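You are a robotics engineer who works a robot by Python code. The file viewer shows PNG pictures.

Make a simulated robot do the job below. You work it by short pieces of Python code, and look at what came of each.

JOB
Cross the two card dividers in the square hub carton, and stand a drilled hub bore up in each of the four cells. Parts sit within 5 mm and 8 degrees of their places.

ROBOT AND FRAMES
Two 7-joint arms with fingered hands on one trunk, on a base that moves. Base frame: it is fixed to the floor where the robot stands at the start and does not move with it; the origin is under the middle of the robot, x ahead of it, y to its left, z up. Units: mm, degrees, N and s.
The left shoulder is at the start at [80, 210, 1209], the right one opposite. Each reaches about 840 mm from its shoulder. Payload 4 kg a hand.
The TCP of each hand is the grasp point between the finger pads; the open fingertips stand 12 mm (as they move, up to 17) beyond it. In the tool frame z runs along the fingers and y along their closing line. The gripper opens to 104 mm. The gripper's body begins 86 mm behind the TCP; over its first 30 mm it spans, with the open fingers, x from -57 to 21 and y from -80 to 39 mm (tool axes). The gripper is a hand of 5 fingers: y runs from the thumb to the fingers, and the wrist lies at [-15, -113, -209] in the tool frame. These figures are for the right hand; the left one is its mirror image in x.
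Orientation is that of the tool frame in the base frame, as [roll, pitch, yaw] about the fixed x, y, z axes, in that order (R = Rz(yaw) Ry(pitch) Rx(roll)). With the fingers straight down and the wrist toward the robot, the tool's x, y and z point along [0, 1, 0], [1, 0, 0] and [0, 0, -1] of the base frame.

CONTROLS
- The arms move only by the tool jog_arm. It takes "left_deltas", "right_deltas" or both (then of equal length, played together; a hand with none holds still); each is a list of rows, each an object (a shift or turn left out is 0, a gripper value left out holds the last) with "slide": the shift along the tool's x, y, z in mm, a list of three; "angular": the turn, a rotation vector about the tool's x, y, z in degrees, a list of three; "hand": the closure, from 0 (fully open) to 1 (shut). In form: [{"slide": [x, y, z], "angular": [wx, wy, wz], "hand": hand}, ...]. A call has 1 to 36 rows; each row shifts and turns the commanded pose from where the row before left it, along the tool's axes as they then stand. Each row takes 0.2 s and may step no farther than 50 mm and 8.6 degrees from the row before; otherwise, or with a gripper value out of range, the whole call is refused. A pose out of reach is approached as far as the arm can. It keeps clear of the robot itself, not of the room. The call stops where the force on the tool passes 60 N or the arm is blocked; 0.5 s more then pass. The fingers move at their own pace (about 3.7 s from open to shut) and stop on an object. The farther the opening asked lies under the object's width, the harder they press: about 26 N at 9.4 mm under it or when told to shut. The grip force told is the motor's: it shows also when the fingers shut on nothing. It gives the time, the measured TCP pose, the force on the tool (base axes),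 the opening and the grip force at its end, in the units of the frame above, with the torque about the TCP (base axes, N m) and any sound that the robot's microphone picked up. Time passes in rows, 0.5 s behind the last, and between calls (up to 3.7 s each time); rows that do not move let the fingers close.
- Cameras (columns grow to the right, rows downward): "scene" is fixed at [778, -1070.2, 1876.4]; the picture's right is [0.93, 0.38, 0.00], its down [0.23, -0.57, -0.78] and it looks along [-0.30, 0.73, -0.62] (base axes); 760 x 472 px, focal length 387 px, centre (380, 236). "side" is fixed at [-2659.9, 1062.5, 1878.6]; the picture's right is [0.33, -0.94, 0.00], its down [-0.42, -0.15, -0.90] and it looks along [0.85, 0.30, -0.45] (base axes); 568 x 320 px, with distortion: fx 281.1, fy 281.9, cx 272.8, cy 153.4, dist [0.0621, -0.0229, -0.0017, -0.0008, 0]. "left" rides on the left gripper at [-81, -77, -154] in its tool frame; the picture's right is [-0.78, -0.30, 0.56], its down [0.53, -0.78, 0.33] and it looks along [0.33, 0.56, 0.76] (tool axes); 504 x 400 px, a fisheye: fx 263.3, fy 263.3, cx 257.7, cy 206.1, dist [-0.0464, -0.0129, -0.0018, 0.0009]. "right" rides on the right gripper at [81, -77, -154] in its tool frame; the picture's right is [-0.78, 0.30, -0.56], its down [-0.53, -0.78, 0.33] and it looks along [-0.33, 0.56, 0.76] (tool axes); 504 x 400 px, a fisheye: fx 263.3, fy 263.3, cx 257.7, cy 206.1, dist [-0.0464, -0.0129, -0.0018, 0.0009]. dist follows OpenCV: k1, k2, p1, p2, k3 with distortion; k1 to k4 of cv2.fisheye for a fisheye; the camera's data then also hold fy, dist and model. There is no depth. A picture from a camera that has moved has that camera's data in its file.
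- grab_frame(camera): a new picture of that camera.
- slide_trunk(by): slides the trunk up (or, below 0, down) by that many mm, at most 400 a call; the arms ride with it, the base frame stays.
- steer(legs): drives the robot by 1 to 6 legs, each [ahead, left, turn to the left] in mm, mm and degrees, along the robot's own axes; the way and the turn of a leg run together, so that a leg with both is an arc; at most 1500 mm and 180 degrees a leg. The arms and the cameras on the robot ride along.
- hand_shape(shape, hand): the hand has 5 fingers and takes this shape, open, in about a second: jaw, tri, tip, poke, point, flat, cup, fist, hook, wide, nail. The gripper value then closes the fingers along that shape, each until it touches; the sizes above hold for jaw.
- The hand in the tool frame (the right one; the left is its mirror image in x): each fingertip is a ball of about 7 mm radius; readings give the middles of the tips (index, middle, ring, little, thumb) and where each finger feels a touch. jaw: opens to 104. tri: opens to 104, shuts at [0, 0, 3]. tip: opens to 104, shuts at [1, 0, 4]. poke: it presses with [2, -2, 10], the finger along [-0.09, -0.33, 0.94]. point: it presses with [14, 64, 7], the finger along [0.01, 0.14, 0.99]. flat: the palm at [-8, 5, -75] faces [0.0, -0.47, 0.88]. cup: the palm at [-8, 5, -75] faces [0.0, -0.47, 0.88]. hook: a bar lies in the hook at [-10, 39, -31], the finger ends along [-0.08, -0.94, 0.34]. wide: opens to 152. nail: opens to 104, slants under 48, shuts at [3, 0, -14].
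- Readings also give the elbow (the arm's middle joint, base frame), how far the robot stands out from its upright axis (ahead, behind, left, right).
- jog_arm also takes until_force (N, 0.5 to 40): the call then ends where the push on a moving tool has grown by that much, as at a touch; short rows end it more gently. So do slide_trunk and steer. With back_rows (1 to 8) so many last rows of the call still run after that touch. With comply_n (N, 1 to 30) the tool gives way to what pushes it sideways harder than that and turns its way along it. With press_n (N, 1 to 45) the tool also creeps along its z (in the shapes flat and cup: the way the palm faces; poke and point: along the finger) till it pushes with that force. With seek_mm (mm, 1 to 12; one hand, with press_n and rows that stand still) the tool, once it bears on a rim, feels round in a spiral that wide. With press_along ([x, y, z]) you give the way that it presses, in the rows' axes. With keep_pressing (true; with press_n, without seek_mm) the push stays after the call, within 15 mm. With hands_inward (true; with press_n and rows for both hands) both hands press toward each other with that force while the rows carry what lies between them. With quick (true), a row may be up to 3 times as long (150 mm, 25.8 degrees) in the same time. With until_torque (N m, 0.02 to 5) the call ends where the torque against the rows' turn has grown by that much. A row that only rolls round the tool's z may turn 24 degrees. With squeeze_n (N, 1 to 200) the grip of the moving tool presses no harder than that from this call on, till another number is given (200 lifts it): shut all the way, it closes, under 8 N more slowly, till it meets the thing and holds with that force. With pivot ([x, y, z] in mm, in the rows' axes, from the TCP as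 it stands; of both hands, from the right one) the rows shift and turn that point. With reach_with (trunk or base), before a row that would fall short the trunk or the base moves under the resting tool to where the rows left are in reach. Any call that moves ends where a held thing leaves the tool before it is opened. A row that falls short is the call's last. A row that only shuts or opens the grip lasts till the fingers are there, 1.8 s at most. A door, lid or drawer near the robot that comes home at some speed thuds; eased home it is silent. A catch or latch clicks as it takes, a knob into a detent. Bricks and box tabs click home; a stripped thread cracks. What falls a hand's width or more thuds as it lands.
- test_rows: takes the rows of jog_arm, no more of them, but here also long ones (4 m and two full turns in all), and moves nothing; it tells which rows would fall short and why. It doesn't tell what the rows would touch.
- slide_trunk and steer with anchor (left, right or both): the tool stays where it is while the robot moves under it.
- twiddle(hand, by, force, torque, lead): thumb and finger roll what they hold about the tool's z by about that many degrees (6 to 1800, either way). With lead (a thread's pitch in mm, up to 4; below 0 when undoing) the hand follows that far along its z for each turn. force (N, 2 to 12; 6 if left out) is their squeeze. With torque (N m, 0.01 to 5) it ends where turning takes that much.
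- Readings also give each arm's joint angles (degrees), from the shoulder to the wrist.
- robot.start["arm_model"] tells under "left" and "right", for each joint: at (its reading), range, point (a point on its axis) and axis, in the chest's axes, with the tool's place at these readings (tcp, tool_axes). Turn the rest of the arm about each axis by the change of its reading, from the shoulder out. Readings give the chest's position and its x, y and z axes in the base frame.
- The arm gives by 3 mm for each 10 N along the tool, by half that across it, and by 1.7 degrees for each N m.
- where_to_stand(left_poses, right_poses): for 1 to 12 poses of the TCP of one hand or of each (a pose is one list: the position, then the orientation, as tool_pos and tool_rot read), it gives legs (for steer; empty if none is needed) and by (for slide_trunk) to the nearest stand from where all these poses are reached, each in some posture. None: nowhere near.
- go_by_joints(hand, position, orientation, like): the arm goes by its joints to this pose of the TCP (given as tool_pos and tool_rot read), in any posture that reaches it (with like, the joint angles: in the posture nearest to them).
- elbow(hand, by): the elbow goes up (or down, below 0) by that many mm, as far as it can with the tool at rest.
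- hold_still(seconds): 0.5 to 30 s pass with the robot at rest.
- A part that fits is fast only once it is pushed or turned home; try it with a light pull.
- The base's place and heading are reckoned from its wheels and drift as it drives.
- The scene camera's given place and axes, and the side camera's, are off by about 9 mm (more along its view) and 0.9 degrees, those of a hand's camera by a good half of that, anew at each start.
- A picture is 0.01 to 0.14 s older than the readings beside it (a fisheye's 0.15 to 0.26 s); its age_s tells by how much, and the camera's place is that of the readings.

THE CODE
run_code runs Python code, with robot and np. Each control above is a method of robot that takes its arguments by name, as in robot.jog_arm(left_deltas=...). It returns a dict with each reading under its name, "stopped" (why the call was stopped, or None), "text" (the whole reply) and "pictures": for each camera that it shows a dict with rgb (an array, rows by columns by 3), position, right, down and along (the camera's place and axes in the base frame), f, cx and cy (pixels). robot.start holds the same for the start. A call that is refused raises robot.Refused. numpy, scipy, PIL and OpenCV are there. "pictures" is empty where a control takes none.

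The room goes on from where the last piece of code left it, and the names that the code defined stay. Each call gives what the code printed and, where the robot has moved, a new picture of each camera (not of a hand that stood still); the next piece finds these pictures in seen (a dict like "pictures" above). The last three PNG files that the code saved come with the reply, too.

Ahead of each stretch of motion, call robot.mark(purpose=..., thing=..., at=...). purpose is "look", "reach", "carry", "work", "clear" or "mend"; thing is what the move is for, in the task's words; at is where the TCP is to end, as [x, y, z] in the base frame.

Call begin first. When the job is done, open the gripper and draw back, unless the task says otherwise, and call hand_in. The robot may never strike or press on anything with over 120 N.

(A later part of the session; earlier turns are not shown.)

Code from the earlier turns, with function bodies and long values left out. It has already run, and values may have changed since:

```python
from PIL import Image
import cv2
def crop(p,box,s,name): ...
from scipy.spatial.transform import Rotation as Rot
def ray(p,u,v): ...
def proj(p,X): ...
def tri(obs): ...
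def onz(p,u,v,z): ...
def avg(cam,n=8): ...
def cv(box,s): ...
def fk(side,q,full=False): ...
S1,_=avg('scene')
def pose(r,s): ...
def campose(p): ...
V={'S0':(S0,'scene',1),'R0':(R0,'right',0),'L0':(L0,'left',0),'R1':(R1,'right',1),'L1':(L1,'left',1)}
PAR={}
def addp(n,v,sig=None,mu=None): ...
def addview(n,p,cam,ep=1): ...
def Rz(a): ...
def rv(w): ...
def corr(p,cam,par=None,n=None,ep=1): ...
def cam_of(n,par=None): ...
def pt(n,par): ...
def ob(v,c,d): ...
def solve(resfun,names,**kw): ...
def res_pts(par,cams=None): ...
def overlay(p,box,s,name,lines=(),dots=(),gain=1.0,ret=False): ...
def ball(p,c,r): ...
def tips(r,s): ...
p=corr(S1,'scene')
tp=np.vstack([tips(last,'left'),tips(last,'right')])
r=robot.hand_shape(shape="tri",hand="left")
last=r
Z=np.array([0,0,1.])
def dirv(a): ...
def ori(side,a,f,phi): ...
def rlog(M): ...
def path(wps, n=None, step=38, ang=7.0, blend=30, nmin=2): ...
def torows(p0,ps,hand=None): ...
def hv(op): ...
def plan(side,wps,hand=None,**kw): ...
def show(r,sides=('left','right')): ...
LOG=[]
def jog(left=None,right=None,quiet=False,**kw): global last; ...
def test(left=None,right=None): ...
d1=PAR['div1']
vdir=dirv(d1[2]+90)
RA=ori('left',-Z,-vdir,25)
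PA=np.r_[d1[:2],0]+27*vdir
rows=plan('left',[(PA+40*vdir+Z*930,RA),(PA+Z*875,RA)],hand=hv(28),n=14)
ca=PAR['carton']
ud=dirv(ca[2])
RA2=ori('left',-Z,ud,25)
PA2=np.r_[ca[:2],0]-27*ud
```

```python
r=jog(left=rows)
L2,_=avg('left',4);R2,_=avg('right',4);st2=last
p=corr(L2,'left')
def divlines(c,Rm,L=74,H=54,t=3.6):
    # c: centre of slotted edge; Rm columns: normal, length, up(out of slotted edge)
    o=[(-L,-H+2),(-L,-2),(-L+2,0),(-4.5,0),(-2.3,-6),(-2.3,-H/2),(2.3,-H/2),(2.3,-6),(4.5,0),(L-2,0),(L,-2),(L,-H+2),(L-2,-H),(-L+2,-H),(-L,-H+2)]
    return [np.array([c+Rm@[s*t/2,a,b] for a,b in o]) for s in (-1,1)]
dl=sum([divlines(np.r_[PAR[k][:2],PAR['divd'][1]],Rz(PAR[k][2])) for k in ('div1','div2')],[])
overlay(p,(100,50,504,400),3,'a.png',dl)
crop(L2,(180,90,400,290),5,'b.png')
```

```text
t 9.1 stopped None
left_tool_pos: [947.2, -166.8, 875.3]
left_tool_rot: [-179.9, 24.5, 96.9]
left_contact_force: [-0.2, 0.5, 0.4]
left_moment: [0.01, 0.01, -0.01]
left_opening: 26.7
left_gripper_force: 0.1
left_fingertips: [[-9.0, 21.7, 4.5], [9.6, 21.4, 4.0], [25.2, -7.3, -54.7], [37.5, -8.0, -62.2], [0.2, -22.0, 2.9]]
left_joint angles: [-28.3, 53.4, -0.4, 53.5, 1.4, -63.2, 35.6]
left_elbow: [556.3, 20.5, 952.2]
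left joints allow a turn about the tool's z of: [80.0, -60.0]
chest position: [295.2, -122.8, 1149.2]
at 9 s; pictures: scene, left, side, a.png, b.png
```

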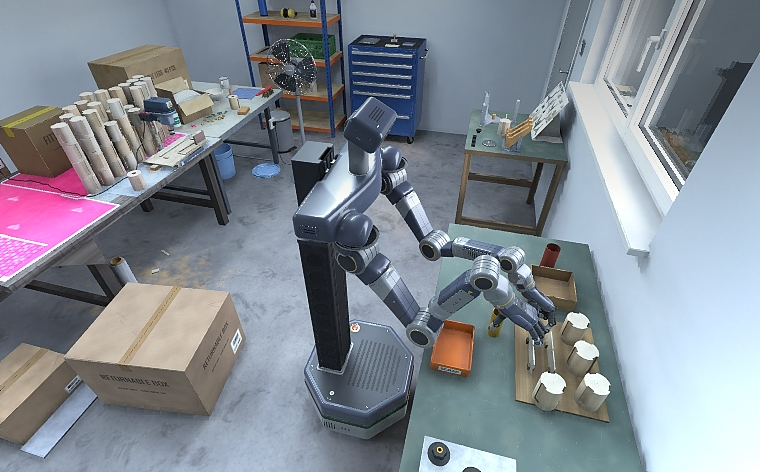

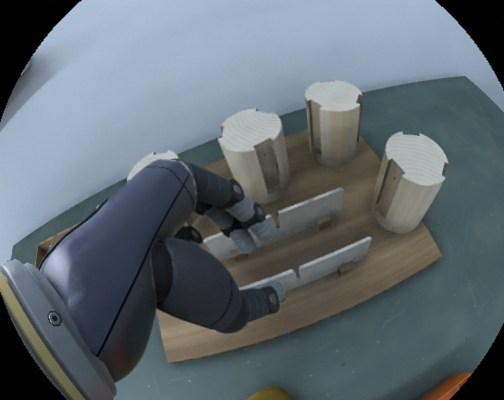

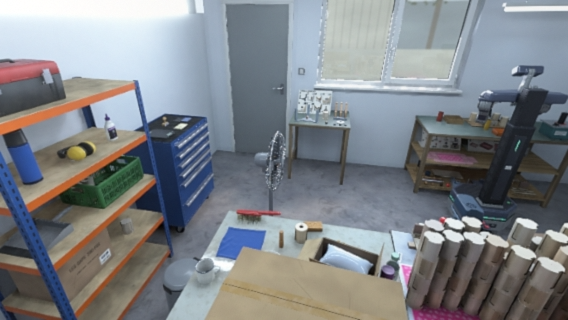

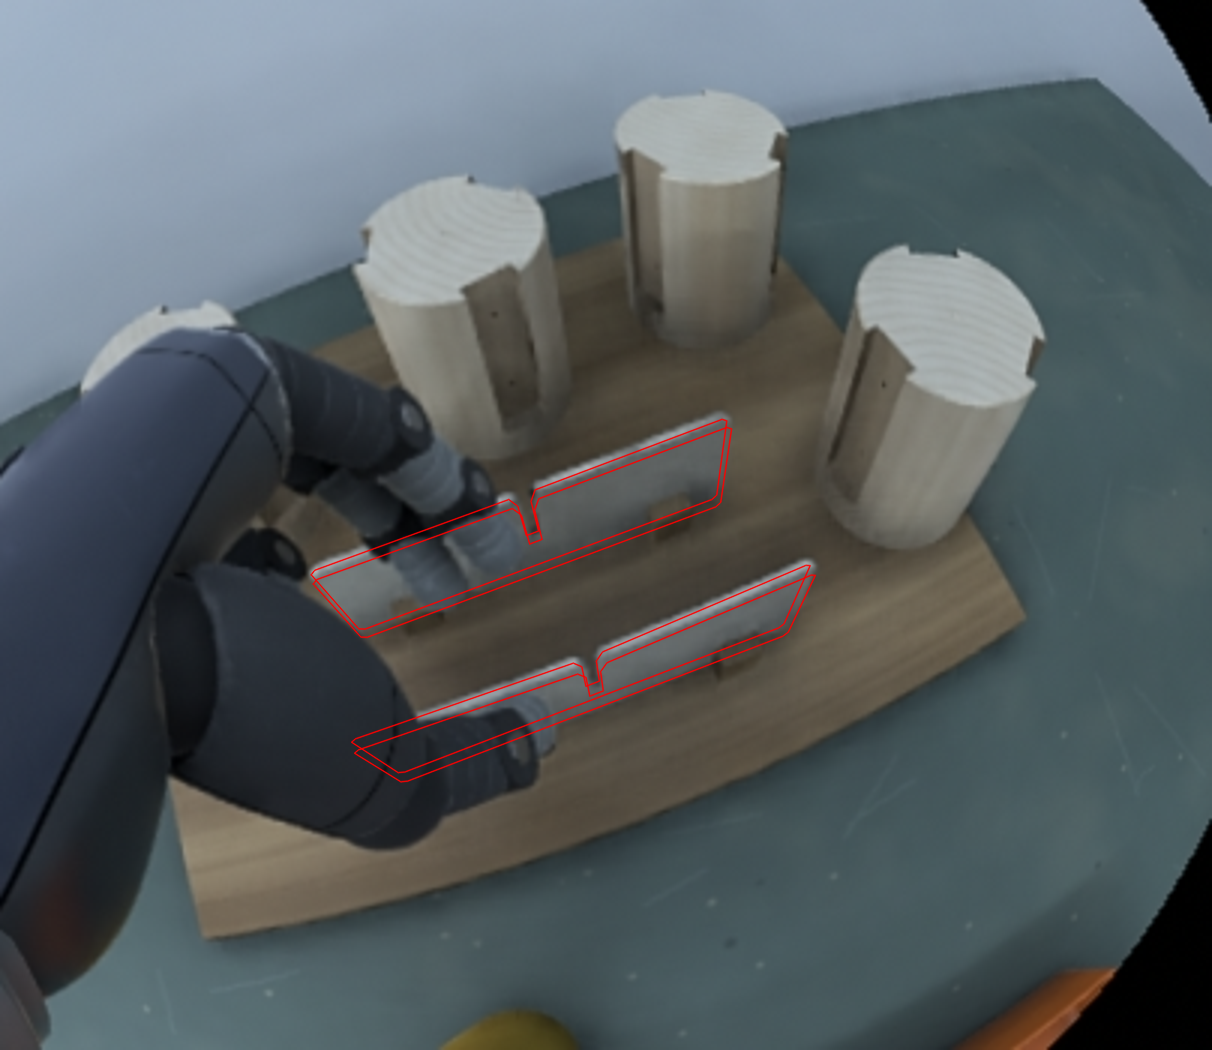

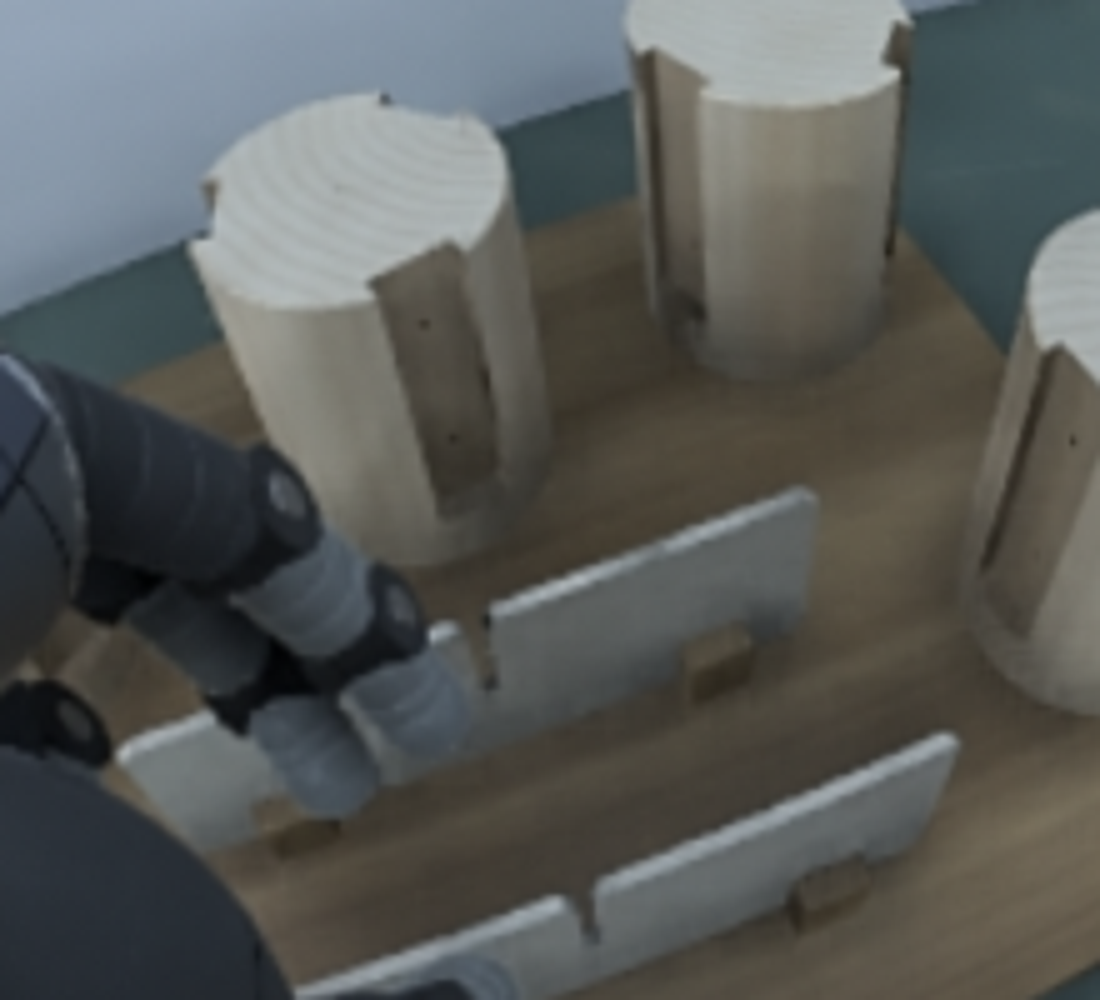

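```python
from scipy.ndimage import map_coordinates,gaussian_filter
addview('L2',L2,'left')
ob('L2',cv((100,50),3),{'b nl':(205,938),'b nr':(1026,617)})
ob('L2',cv((180,90),5),{'div1 r':(950,738),'div1 m':(580,893),'div2 r':(806,493),'div2 m':(473,620),'div2 l':(124,753),'hub2':(339,188)})
s,sd=solve(res_pts,list(PAR))
print(np.sqrt(np.mean(res_pts(PAR)**2))*.4)
for n in PAR:
    if n[:2]!='n_':print(n,PAR[n],sd[n])
def rect(p,o,ex,ey,w,h,s=4,gain=1):
    a=(np.arange(int(w*s))+.5)/s-w/2;b=h/2-(np.arange(int(h*s))+.5)/s
    A,B=np.meshgrid(a,b);X=np.array(o)+A[...,None]*np.array(ex)+B[...,None]*np.array(ey)
    uv=proj(p,X.reshape(-1,3)).reshape(A.shape+(2,)).astype(np.float32)
    return cv2.remap(np.clip(p['rgb']*float(gain),0,255).astype(np.uint8),uv[...,0],uv[...,1],cv2.INTER_CUBIC)
rows_=[]
for v in ('R1','L2','S0'):
    ims=[]
    for i in range(1,5):
        im=rect(cam_of(v),pt('hub%d'%i,PAR),[1,0,0],[0,1,0],80,80,4)
        cv2.circle(im,(160,160),4*33,(255,0,0),1);ims.append(im)
    rows_.append(np.hstack(ims))
Image.fromarray(np.vstack(rows_)).save('a.png')
crop(R2,(30,20,290,260),4,'b.png')
```

```text
0.32657565428907137
he_scene [ 2.   -8.86  8.69 -0.8   0.16 -0.07] [5.8  5.58 5.98 0.21 0.22 0.23]
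he_left [-1.67 -2.03  7.05  0.06 -0.62 -0.27] [2.01 2.39 2.77 0.14 0.13 0.13]
he_right [-0.75  1.82 -7.95  0.01 -0.56 -0.11] [2.2  2.35 2.44 0.17 0.17 0.15]
drift [-1.45 -2.17 -0.01] [1.73 2.35 0.13]
carton [995.73 135.67   5.97  76.76 824.53] [3.28 2.65 0.19 0.39 3.46]
zt [768.51] [3.71]
board [1035.96 -179.72    7.44  128.83  168.14  776.29] [3.1  2.21 0.16 0.74 0.84 3.62]
div1 [ 951.96 -189.96    7.29] [2.82 2.08 0.25]
div2 [1010.7  -182.53    7.45] [2.97 2.09 0.25]
divd [ 72.3  830.91] [0.41 3.42]
hub1 [1072.69  -67.01] [3.24 2.21]
hub2 [1096.61 -178.83] [3.24 2.11]
hub3 [1125.1  -286.43] [3.31 2.3 ]
hub4 [1009.49 -330.81] [2.92 2.28]
hubz [870.79] [3.27]
at 9 s; pictures: a.png, b.png
```

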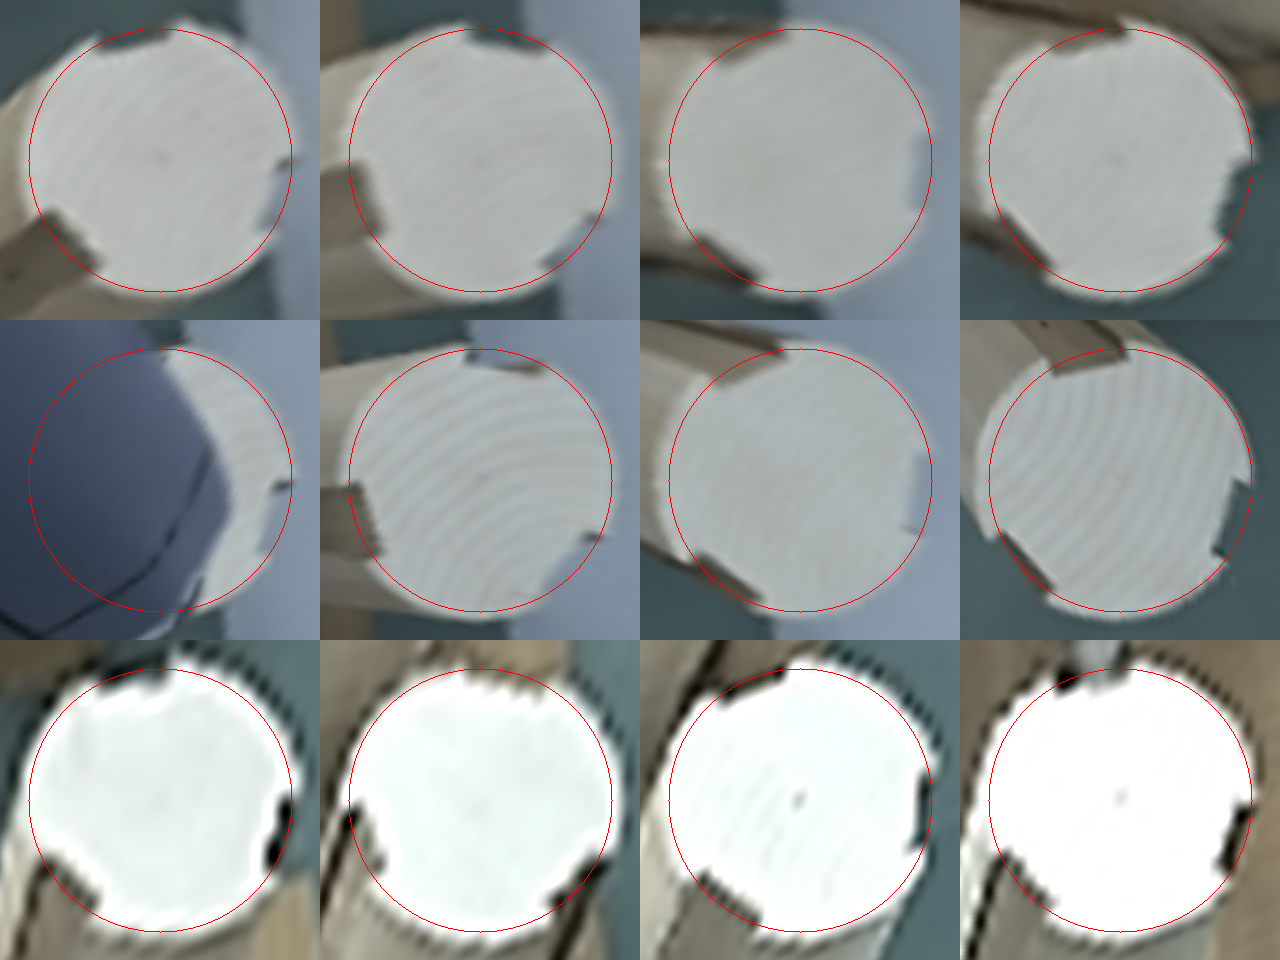

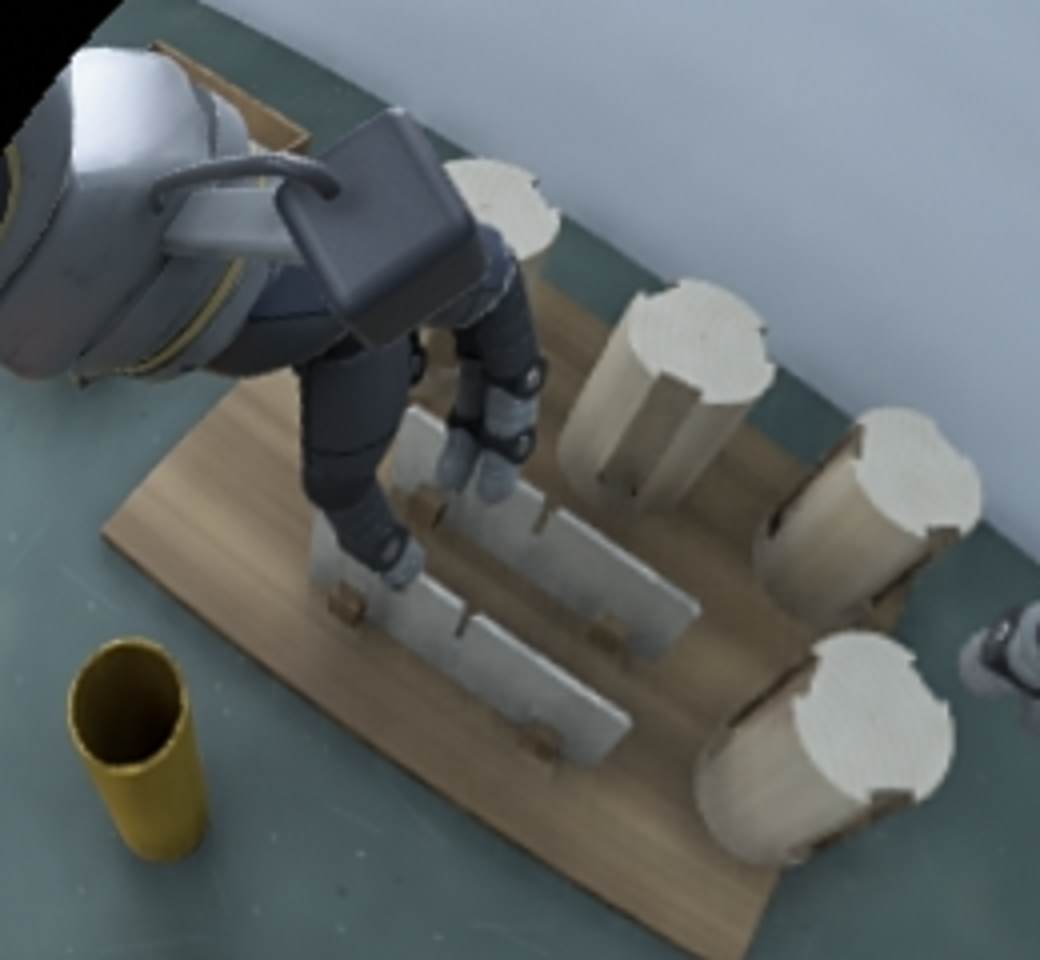

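```python
addview('R2',R2,'right')
ob('R2',cv((30,20),4),{'b nl':(102,533),'div1 r':(628,722),'div2 r':(697,609),'div1 m':(470,612),'div2 m':(552,506)})
TOBS=[]
def tob(v,c,X,uv,sig): TOBS.append((v,X,np.array(c(*uv)),sig))
tp=tips(st2,'left')
for i,uv in ((0,(496,484)),(1,(454,473)),(4,(402,568))): tob('R2',cv((30,20),4),tp[i],uv,1.2)
for i,uv in ((0,(428,717)),(1,(338,777))): tob('L2',cv((180,90),5),tp[i],uv,1.8)
tp=tips(st2,'right')
for i,uv in ((0,(462,215)),(1,(548,275)),(4,(212,1048))): tob('R2',cv((200,150),6),tp[i],uv,2.0)
def res_all(par):
    cams={n:cam_of(n,par) for n in V}
    return np.concatenate([res_pts(par,cams)]+[(proj(cams[v],X)[0]-uv)/sg for v,X,uv,sg in TOBS])
def rep(sd):
    for n in sd:
        if n[:2]!='n_':print(n,PAR[n],sd[n])
s,sd=solve(res_all,list(PAR));rep(sd)
print([(proj(cam_of(v),X)[0]-uv).round(1) for v,X,uv,sg in TOBS])
```

```text
he_scene [ 0.36 -7.74  6.71 -0.8   0.21 -0.  ] [5.52 5.51 5.56 0.21 0.21 0.22]
he_left [-1.1  -1.26  9.27  0.11 -0.59 -0.2 ] [0.88 0.89 1.88 0.12 0.12 0.12]
he_right [-1.8   3.45 -5.76  0.06 -0.55 -0.02] [1.04 1.03 1.54 0.16 0.15 0.13]
drift [-2.13 -1.62 -0.02] [1.55 2.26 0.12]
carton [997.23 136.24   5.89  77.   821.41] [1.88 1.56 0.17 0.35 2.42]
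zt [765.25] [2.64]
board [1037.14 -180.18    7.34  129.23  168.67  772.97] [1.7  0.79 0.15 0.68 0.76 2.57]
div1 [ 952.84 -190.34    7.18] [1.35 0.65 0.23]
div2 [1011.84 -182.97    7.34] [1.58 0.67 0.23]
divd [ 72.56 827.67] [0.37 2.42]
hub1 [1074.17  -67.17] [1.98 1.  ]
hub2 [1098.05 -179.39] [2.   0.76]
hub3 [1126.39 -287.33] [2.13 1.04]
hub4 [1010.25 -331.67] [1.65 0.99]
hubz [867.73] [2.29]
[array([0.1, 1.1]), array([-0.1,  0.1]), array([-0.3, -0.8]), array([-0.1, -1.2]), array([-1.7, -0.9]), array([-0.9,  3.3]), array([-1.4,  2.1]), array([ 1.2, -1.1])]
at 9 s; pictures: none, as the robot has not moved
```

```python
d1=PAR['div1'];vdir=dirv(d1[2]+90)
RA=ori('left',-Z,-vdir,25);PA=np.r_[d1[:2],0]+26*vdir
rows=plan('left',[(PA+Z*818,RA)],hand=hv(14),n=5)
r=jog(left=rows+[{'hand':1.0}],squeeze_n=15)
L3,_=avg('left',4);R3,_=avg('right',4);st3=last
dl=sum([divlines(np.r_[PAR[k][:2],PAR['divd'][1]],Rz(PAR[k][2])) for k in ('div1','div2')],[])
overlay(corr(L3,'left'),(170,130,420,330),5,'a.png',dl)
overlay(corr(R3,'right'),(95,110,215,220),9,'b.png',dl)
```

```text
t 11.9 stopped None
left_tool_pos: [949.3, -164.7, 818.5]
left_tool_rot: [179.8, 25.3, 97.3]
left_contact_force: [0.7, 0.6, -0.9]
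left_moment: [0.06, 0.03, 0.04]
left_opening: 0.9
left_gripper_force: 14.9
left_fingertips: [[-8.9, 5.3, 3.8], [8.3, 5.4, 3.3], [24.9, -7.4, -60.1], [35.9, -8.2, -66.3], [0.1, -7.8, 2.5]]
left_touch: [[-8.4, -0.1, 3.6], [9.2, 0.3, 2.8], -, -, [1.0, -3.1, 2.6]]
left_joint angles: [-28.0, 49.8, 0.1, 48.2, 1.9, -53.9, 35.3]
left_elbow: [545.1, 26.2, 943.2]
left joints allow a turn about the tool's z of: [70.0, -50.0]
chest position: [295.3, -122.8, 1149.2]
at 12 s; pictures: scene, left, side, a.png, b.png
```

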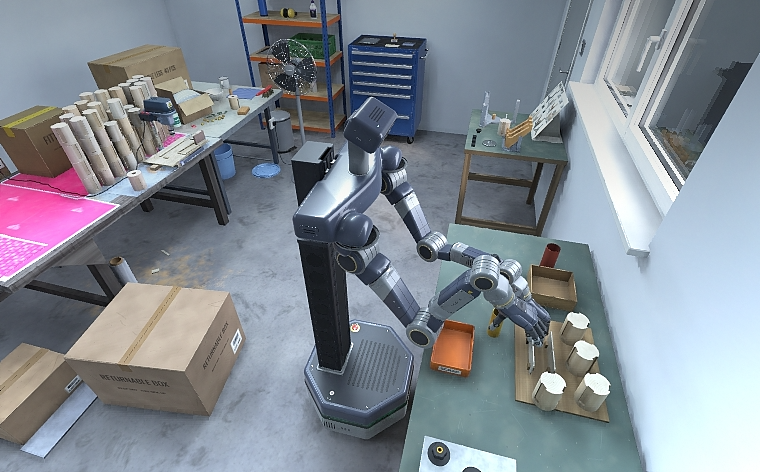

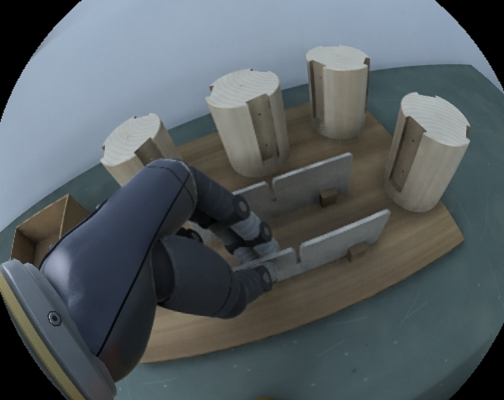

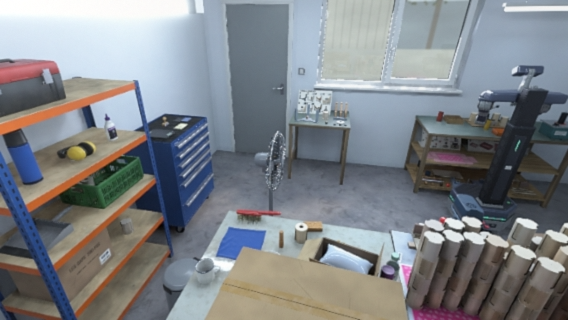

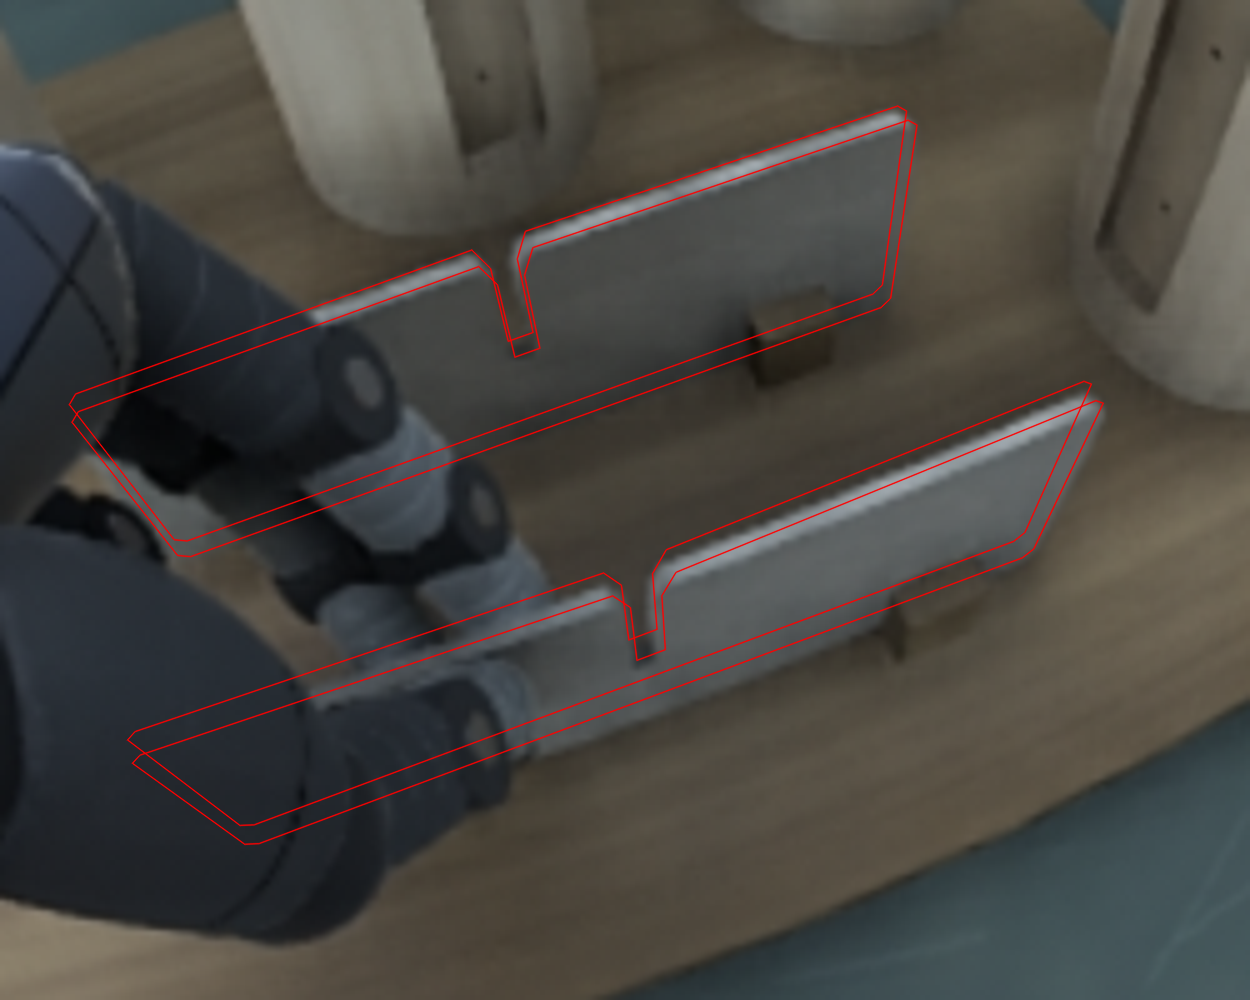

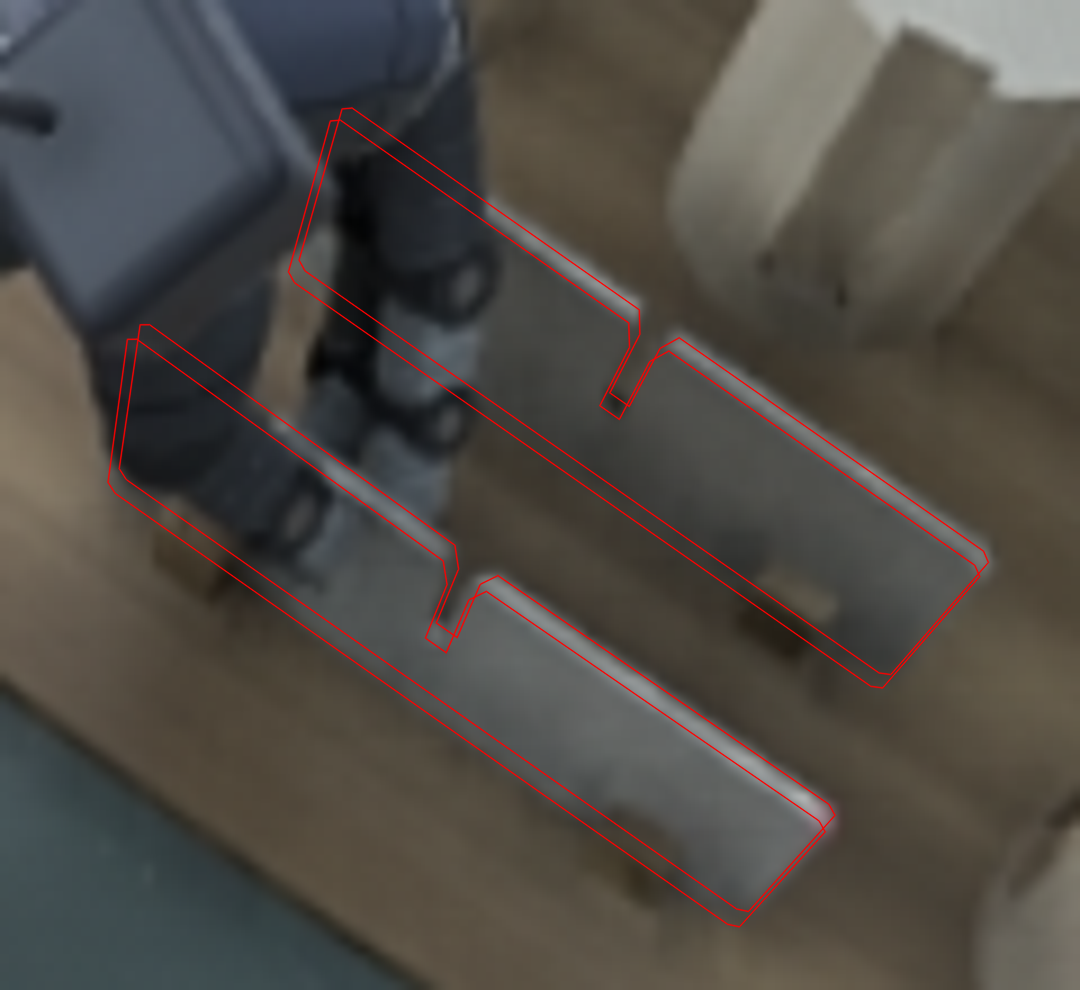

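```python
t,T=pose(last,'left')
for nm,a,b in [('PIP',(365,383),(465,285)),('DIP',(482,508),(445,427)),('thumb IP',(483,740),(300,517))]:
    X,e=tri([(corr(L3,'left'),*cv((170,130),5)(*a)),(corr(R3,'right'),*cv((95,110),9)(*b))]);print(nm,T.T@(X-t),e)
addview('L3',L3,'left')
ob('L3',cv((170,130),5),{'div2 r':(900,115),'div2 m':(502,250)})
crop(L3,(90,30,490,290),3,'a.png')
ca=PAR['carton'];ud=dirv(ca[2]);RA2=ori('left',-Z,ud,25);PA2=np.r_[ca[:2],0]-26*ud+1.4*dirv(ca[2]+90)
Rm=RA@rv(rlog(RA.T@RA2)*0.12);Rm2=RA@rv(rlog(RA.T@RA2)*0.93)
lrows=plan('left',[(t+Z*50,T),(PA+30*vdir+Z*935,Rm),(PA2-25*vdir+Z*930,Rm2),(PA2+Z*882,RA2)],blend=22)
print(len(lrows))
d2=PAR['div2'];vd2=dirv(d2[2]+90);RB=ori('right',-Z,vd2,25);PB=np.r_[d2[:2],0]+25*vd2
rr=plan('right',[(PB-20*vd2-10*ud+Z*940,RB),(PB+Z*880,RB)],hand=hv(18),n=len(lrows)-8)
rrows=[{'hand':hv(18)}]*8+rr
test(lrows,rrows)
```

```text
PIP [-17.79  23.04 -36.41] [0.8, 0.8]
DIP [-16.72  12.46 -13.98] [0.5, 0.5]
thumb IP [-12.93 -20.59 -26.04] [0.7, 0.7]
17
every row is in reach
left fingertips at the last pose, as now bent (base frame): [[981.0, 140.0, 881.0], [964.0, 139.0, 874.0], [925.0, 122.0, 924.0], [912.0, 120.0, 925.0], [973.0, 126.0, 879.0]]
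right fingertips at the last pose, as now bent (base frame): [[1064.0, -143.0, 881.0], [1067.0, -158.0, 873.0], [1069.0, -174.0, 869.0], [1070.0, -196.0, 880.0], [949.0, -163.0, 879.0]]
at 12 s; pictures: scene, side, a.png
```

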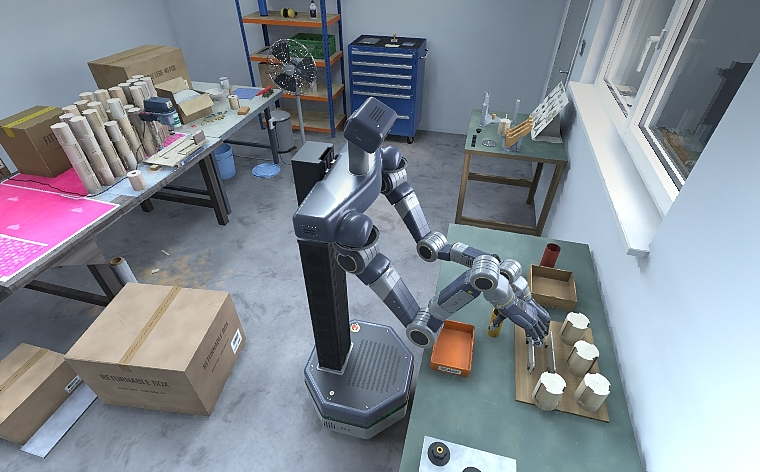

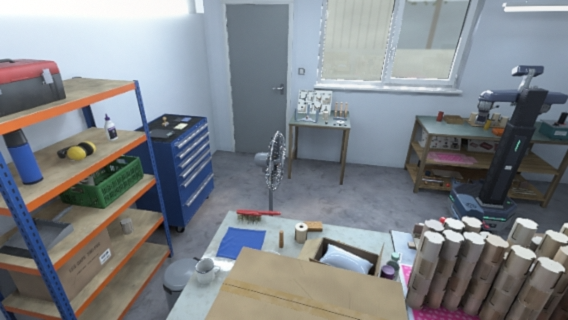

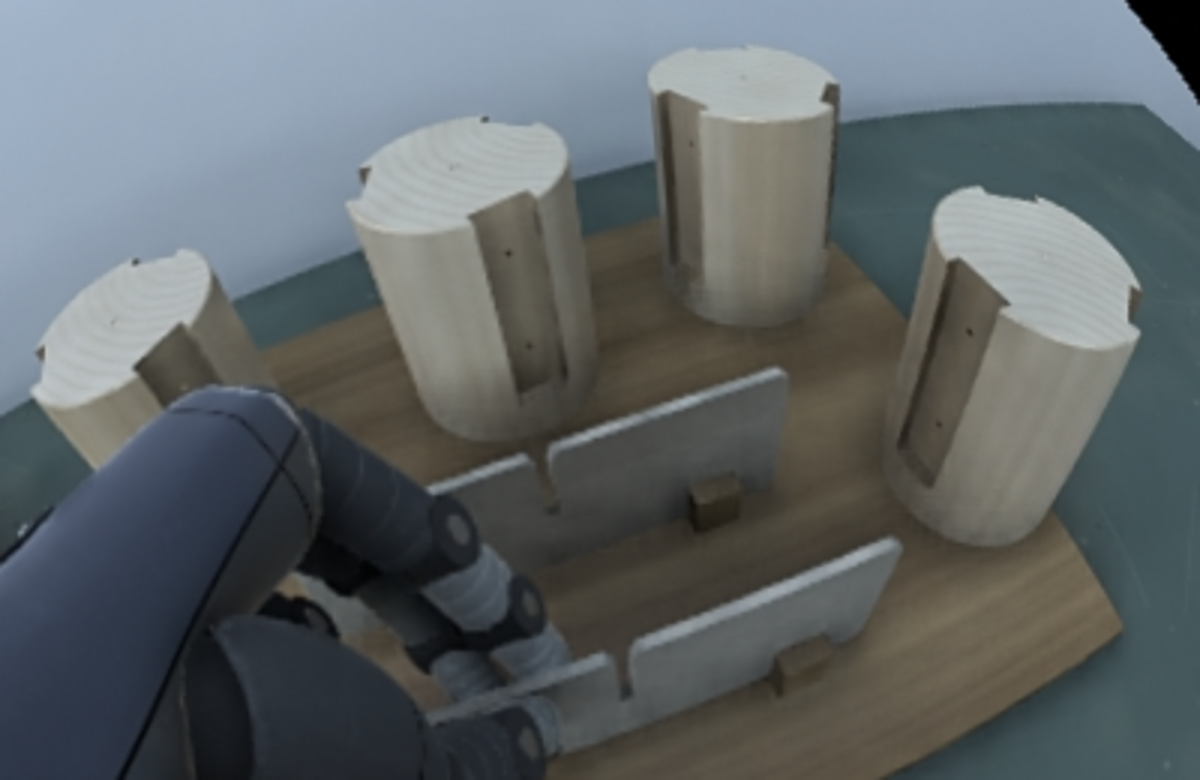

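```python
ob('L3',cv((90,30),3),{'hub1':(114,321),'hub2':(454,167),'hub3':(743,78),'hub4':(1045,256),'b nr':(1123,627)})
robot.mark(purpose="reach",thing="second card divider",at=[float(PB[0]),float(PB[1]),818])
last=robot.hand_shape(shape="tri",hand="right")
robot.mark(purpose="carry",thing="first card divider",at=[float(PA2[0]),float(PA2[1]),813])
r=jog(lrows,rrows)
L4,_=avg('left',4);R4,_=avg('right',4);S4,_=avg('scene',4);st4=last
def rel(r,s,c,Rm):
    t,T=pose(r,s);return T.T@(c-t),T.T@Rm
def absol(r,s,c,Rm):
    t,T=pose(r,s);return T@c+t,T@Rm
A_t=rel(st3,'left',np.r_[PAR['div1'][:2],PAR['divd'][1]]-1.2*dirv(7),Rz(PAR['div1'][2]))
def cartonlines(par=None):
    par=par or PAR;c=par['carton'];out=[]
    for h,z in ((c[3]+1.5,c[4]),(c[3]-1.5,c[4]),(c[3]-1.5,par['zt'][0]+3)):
        q=[Rz(c[2])@[a*h,b*h,0]+[c[0],c[1],z] for a,b in ((1,1),(1,-1),(-1,-1),(-1,1),(1,1))]
        out.append(np.vstack([np.linspace(q[i],q[i+1],12) for i in range(4)]))
    return out
def dens(Ls): return [np.vstack([np.linspace(L[i],L[i+1],8) for i in range(len(L)-1)]) for L in Ls]
dl=dens(divlines(*absol(last,'left',*A_t),t=3))+cartonlines()+dens(divlines(np.r_[PAR['div2'][:2],PAR['divd'][1]],Rz(PAR['div2'][2]),t=3))
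overlay(corr(L4,'left'),(170,130,420,360),5,'a.png',dl)
overlay(corr(R4,'right'),(20,50,420,380),3,'b.png',dl)
```

```text
t 17.4 stopped None
left_tool_pos: [971.5, 133.3, 878.9]
left_tool_rot: [-180.0, 24.6, -174.1]
left_contact_force: [-0.3, 0.7, -0.6]
left_moment: [0.01, 0.02, 0.01]
left_opening: 1.1
left_gripper_force: 15.2
left_fingertips: [[-7.6, 5.5, 4.0], [9.2, 4.8, 3.0], [24.8, -4.0, -65.6], [36.6, -5.3, -71.6], [-1.7, -8.1, 2.3]]
left_touch: [[-9.3, 1.1, 4.2], [10.2, -0.4, 2.9], -, -, [-0.4, -1.4, 2.0]]
left_joint angles: [-18.5, 61.7, 3.7, 39.0, -45.0, -87.5, 109.2]
left_elbow: [590.8, 47.4, 989.3]
right_tool_pos: [1008.1, -156.7, 880.7]
right_tool_rot: [-180.0, -25.0, 97.2]
right_contact_force: [0.6, 0.4, 0.9]
right_moment: [-0.02, 0.03, -0.04]
right_opening: 17.3
right_gripper_force: 0.1
right_fingertips: [[9.1, 16.6, 4.0], [-8.3, 16.0, 4.1], [-24.6, -7.0, -54.9], [-36.6, -8.7, -61.3], [-0.1, -16.8, 3.3]]
right_joint angles: [0.9, 53.2, 4.4, 55.2, 19.8, -71.1, 4.5]
right_elbow: [626.3, -285.9, 956.0]
left joints allow a turn about the tool's z of: [200.0, -30.0]
right joints allow a turn about the tool's z of: [80.0, -60.0]
chest position: [296.1, -120.7, 1148.7]
at 17 s; pictures: scene, right, left, side, a.png, b.png
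```

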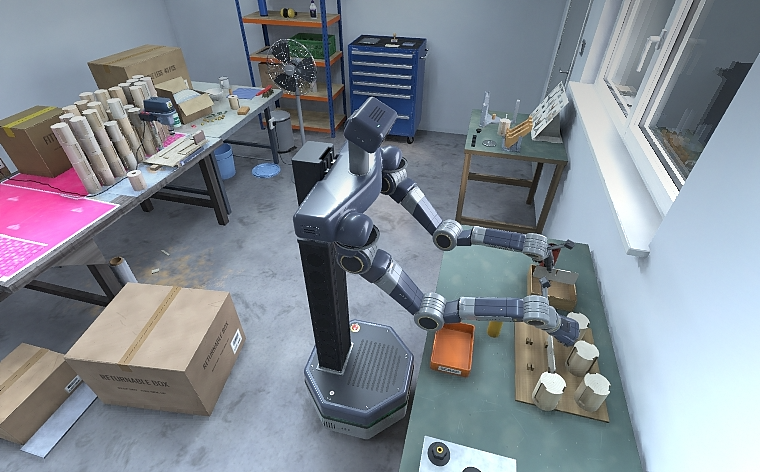

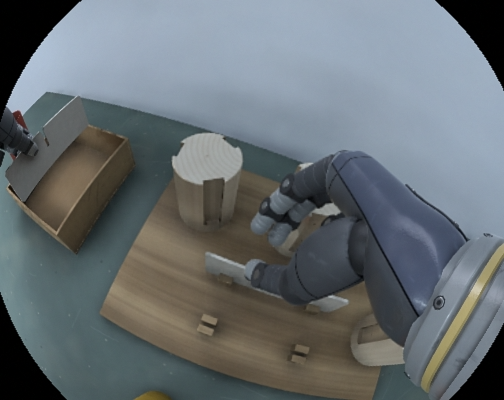

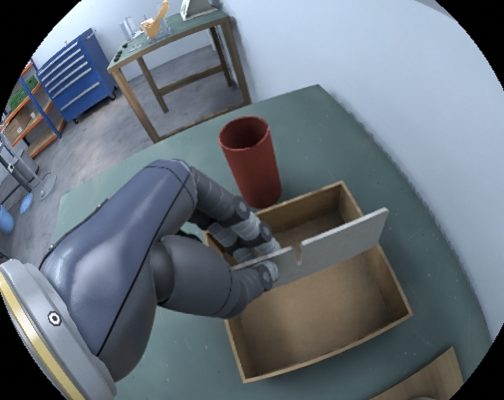

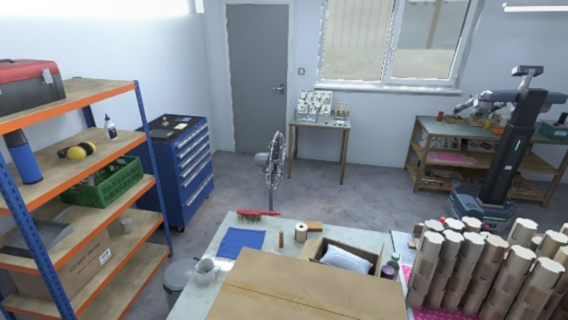

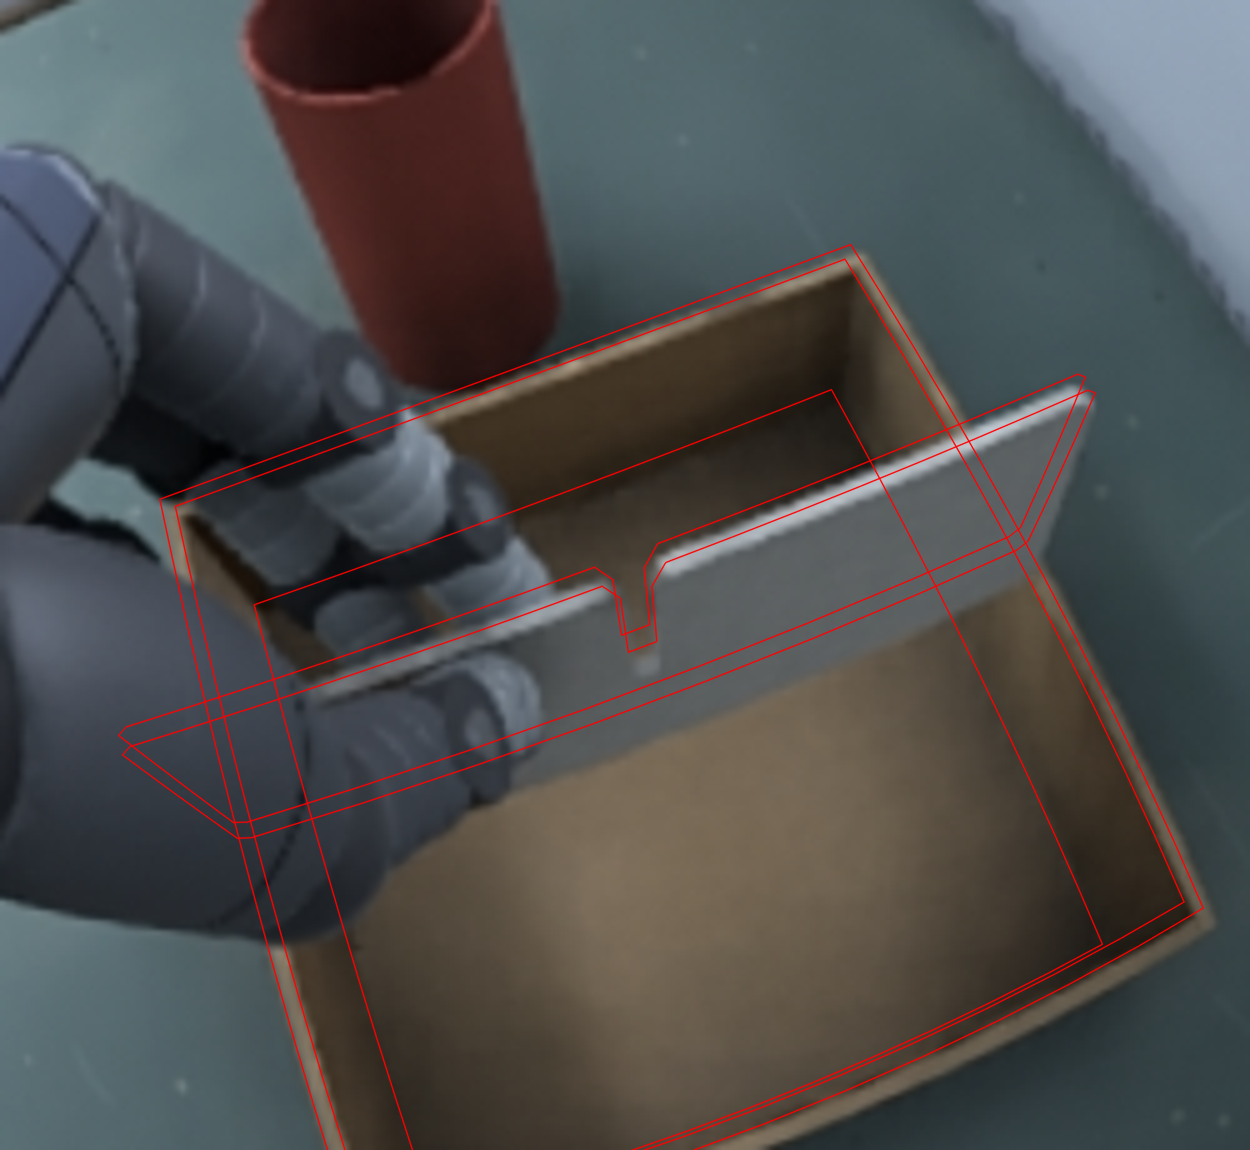

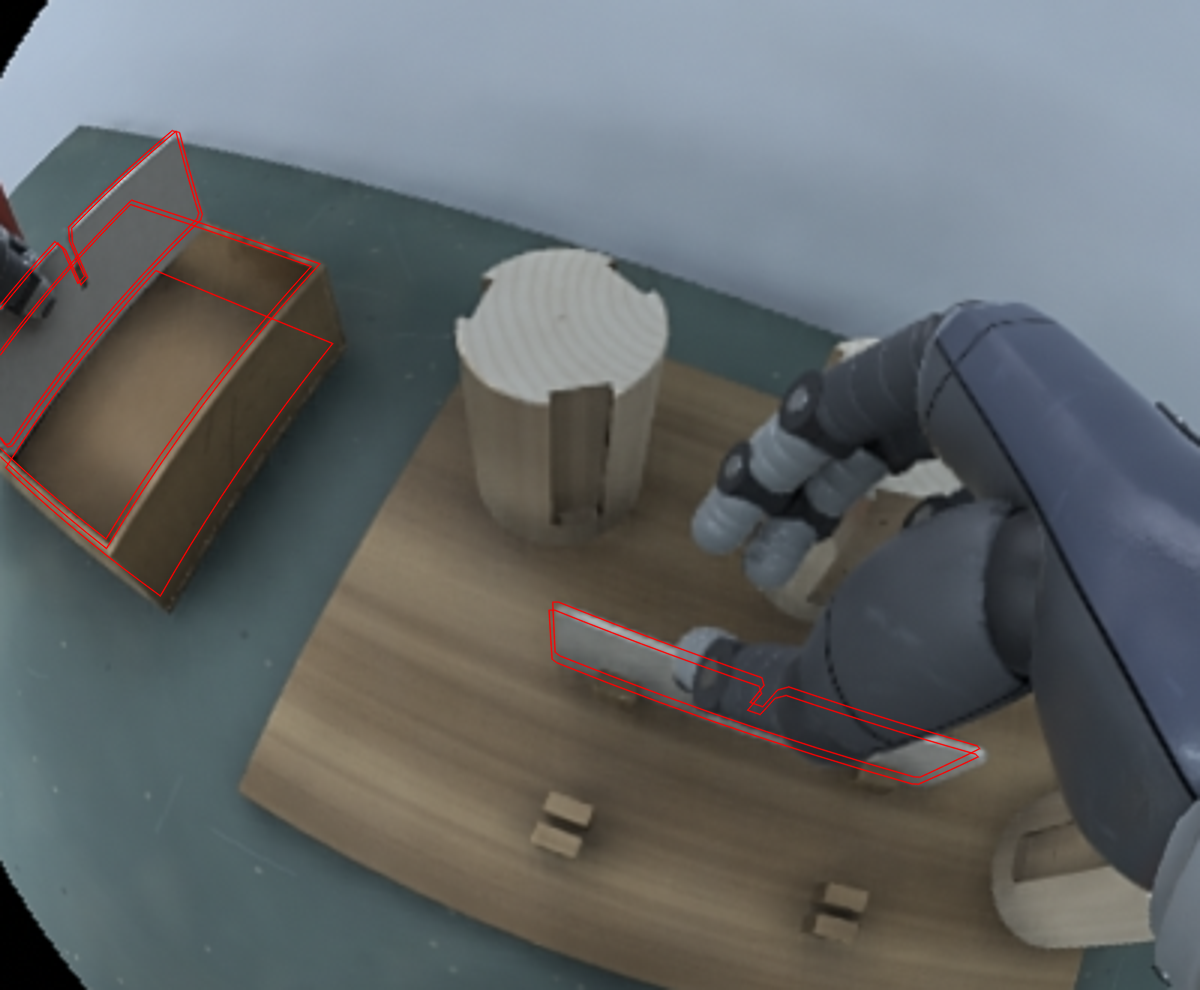

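```python
from scipy.special import erf
addview('L4',L4,'left');addview('R4',R4,'right')
ob('L4',cv((170,130),5),{'c fl t':(853,262),'c fr t':(1206,921),'c nl t':(174,509)})
ob('R4',cv((20,50),3),{'c fr t':(319,266),'c nr t':(111,552),'c nr b':(172,610),'hub1':(562,316),'b nl':(240,791),'div2 l':(557,607),'div2 r':(982,753)})
s,sd=solve(res_all,list(PAR));rep(sd);print(np.sqrt(np.mean(res_pts(PAR)**2))*.4)
def samp(img,uv):
    return np.stack([map_coordinates(img[...,k].astype(float),[uv[...,1],uv[...,0]],order=1,mode='nearest') for k in range(3)],-1)
def measure(p,X,tg,Xw=None,rng=2.0,tl=2,blur=0.75,ext=2.5):
    # edge (or band of 3D width vector Xw) through X with tangent tg -> image point, normal, contrast, misfit
    uv=proj(p,X)[0];t=proj(p,X+tg*.5)[0]-proj(p,X-tg*.5)[0];t/=np.linalg.norm(t);n=np.array([-t[1],t[0]])
    H,W=p['rgb'].shape[:2]
    if not(5<uv[0]<W-6 and 5<uv[1]<H-6): return None
    w=0 if Xw is None else abs((proj(p,X+Xw/2)[0]-proj(p,X-Xw/2)[0])@n)
    h=w/2+ext+rng*.5;R=int(h+tl+2);u0,v0=int(round(uv[0])),int(round(uv[1]))
    U,Vv=np.meshgrid(np.arange(max(0,u0-R),min(W,u0+R+1)),np.arange(max(0,v0-R),min(H,v0+R+1)))
    dn=(U-uv[0])*n[0]+(Vv-uv[1])*n[1];dt=(U-uv[0])*t[0]+(Vv-uv[1])*t[1];m=(abs(dn)<h)&(abs(dt)<=tl+.5)
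    x=dn[m];I=p['rgb'][Vv[m],U[m]].astype(float)
    if I.max(1).min()<6: return None
    best=None
    for o in np.arange(-rng,rng+.01,.05):
        st=lambda e:.5*(1+erf((x-e)/blur/2**.5))
        A=np.stack([np.ones_like(x),st(o)] if Xw is None else [np.ones_like(x),st(o-w/2),st(o+w/2)],1)
        c,res,_,_=np.linalg.lstsq(A,I,rcond=None);e=((A@c-I)**2).mean()
        if Xw is not None and (c[1].sum()-c[2].sum())<0: continue
        if best is None or e<best[0]: best=(e,o,c)
    if best is None or abs(best[1])>rng-.06: return None
    con=np.linalg.norm(best[2][1]) if Xw is None else min(np.linalg.norm(best[2][1]),np.linalg.norm(best[2][2]))*min(1,w/2)
    return uv+best[1]*n,n,con,best[0]**.5
crop(R4,(0,80,150,265),6,'a.png');crop(S4,(510,235,600,320),11,'b.png')
overlay(cam_of('L4'),(190,160,470,400),4,'c.png',cartonlines())
```

```text
he_scene [-0.92 -8.23  9.6  -0.86  0.35  0.1 ] [5.18 5.37 4.44 0.2  0.19 0.2 ]
he_left [-0.52 -1.63 11.1   0.21 -0.54 -0.1 ] [0.66 0.65 1.13 0.1  0.1  0.09]
he_right [-2.2   2.07 -4.54 -0.18 -0.56  0.1 ] [0.75 0.73 1.14 0.11 0.12 0.09]
drift [-1.46 -2.21  0.06] [1.14 2.05 0.12]
carton [998.78 135.11   5.73  77.08 820.19] [0.62 0.6  0.12 0.2  1.36]
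zt [764.03] [1.49]
board [1037.84 -180.76    7.21  129.09  168.32  771.9 ] [0.91 0.58 0.1  0.5  0.46 1.49]
div1 [ 953.5  -190.71    7.06] [0.73 0.46 0.21]
div2 [1012.47 -183.41    7.22] [0.8  0.47 0.16]
divd [ 72.5 826.8] [0.24 1.44]
hub1 [1075.55  -67.92] [0.91 0.61]
hub2 [1098.73 -180.2 ] [1.06 0.56]
hub3 [1126.81 -287.67] [1.27 0.74]
hub4 [1009.91 -332.45] [1.01 0.78]
hubz [866.45] [1.36]
0.36689190222427687
at 17 s; pictures: a.png, b.png, c.png
```

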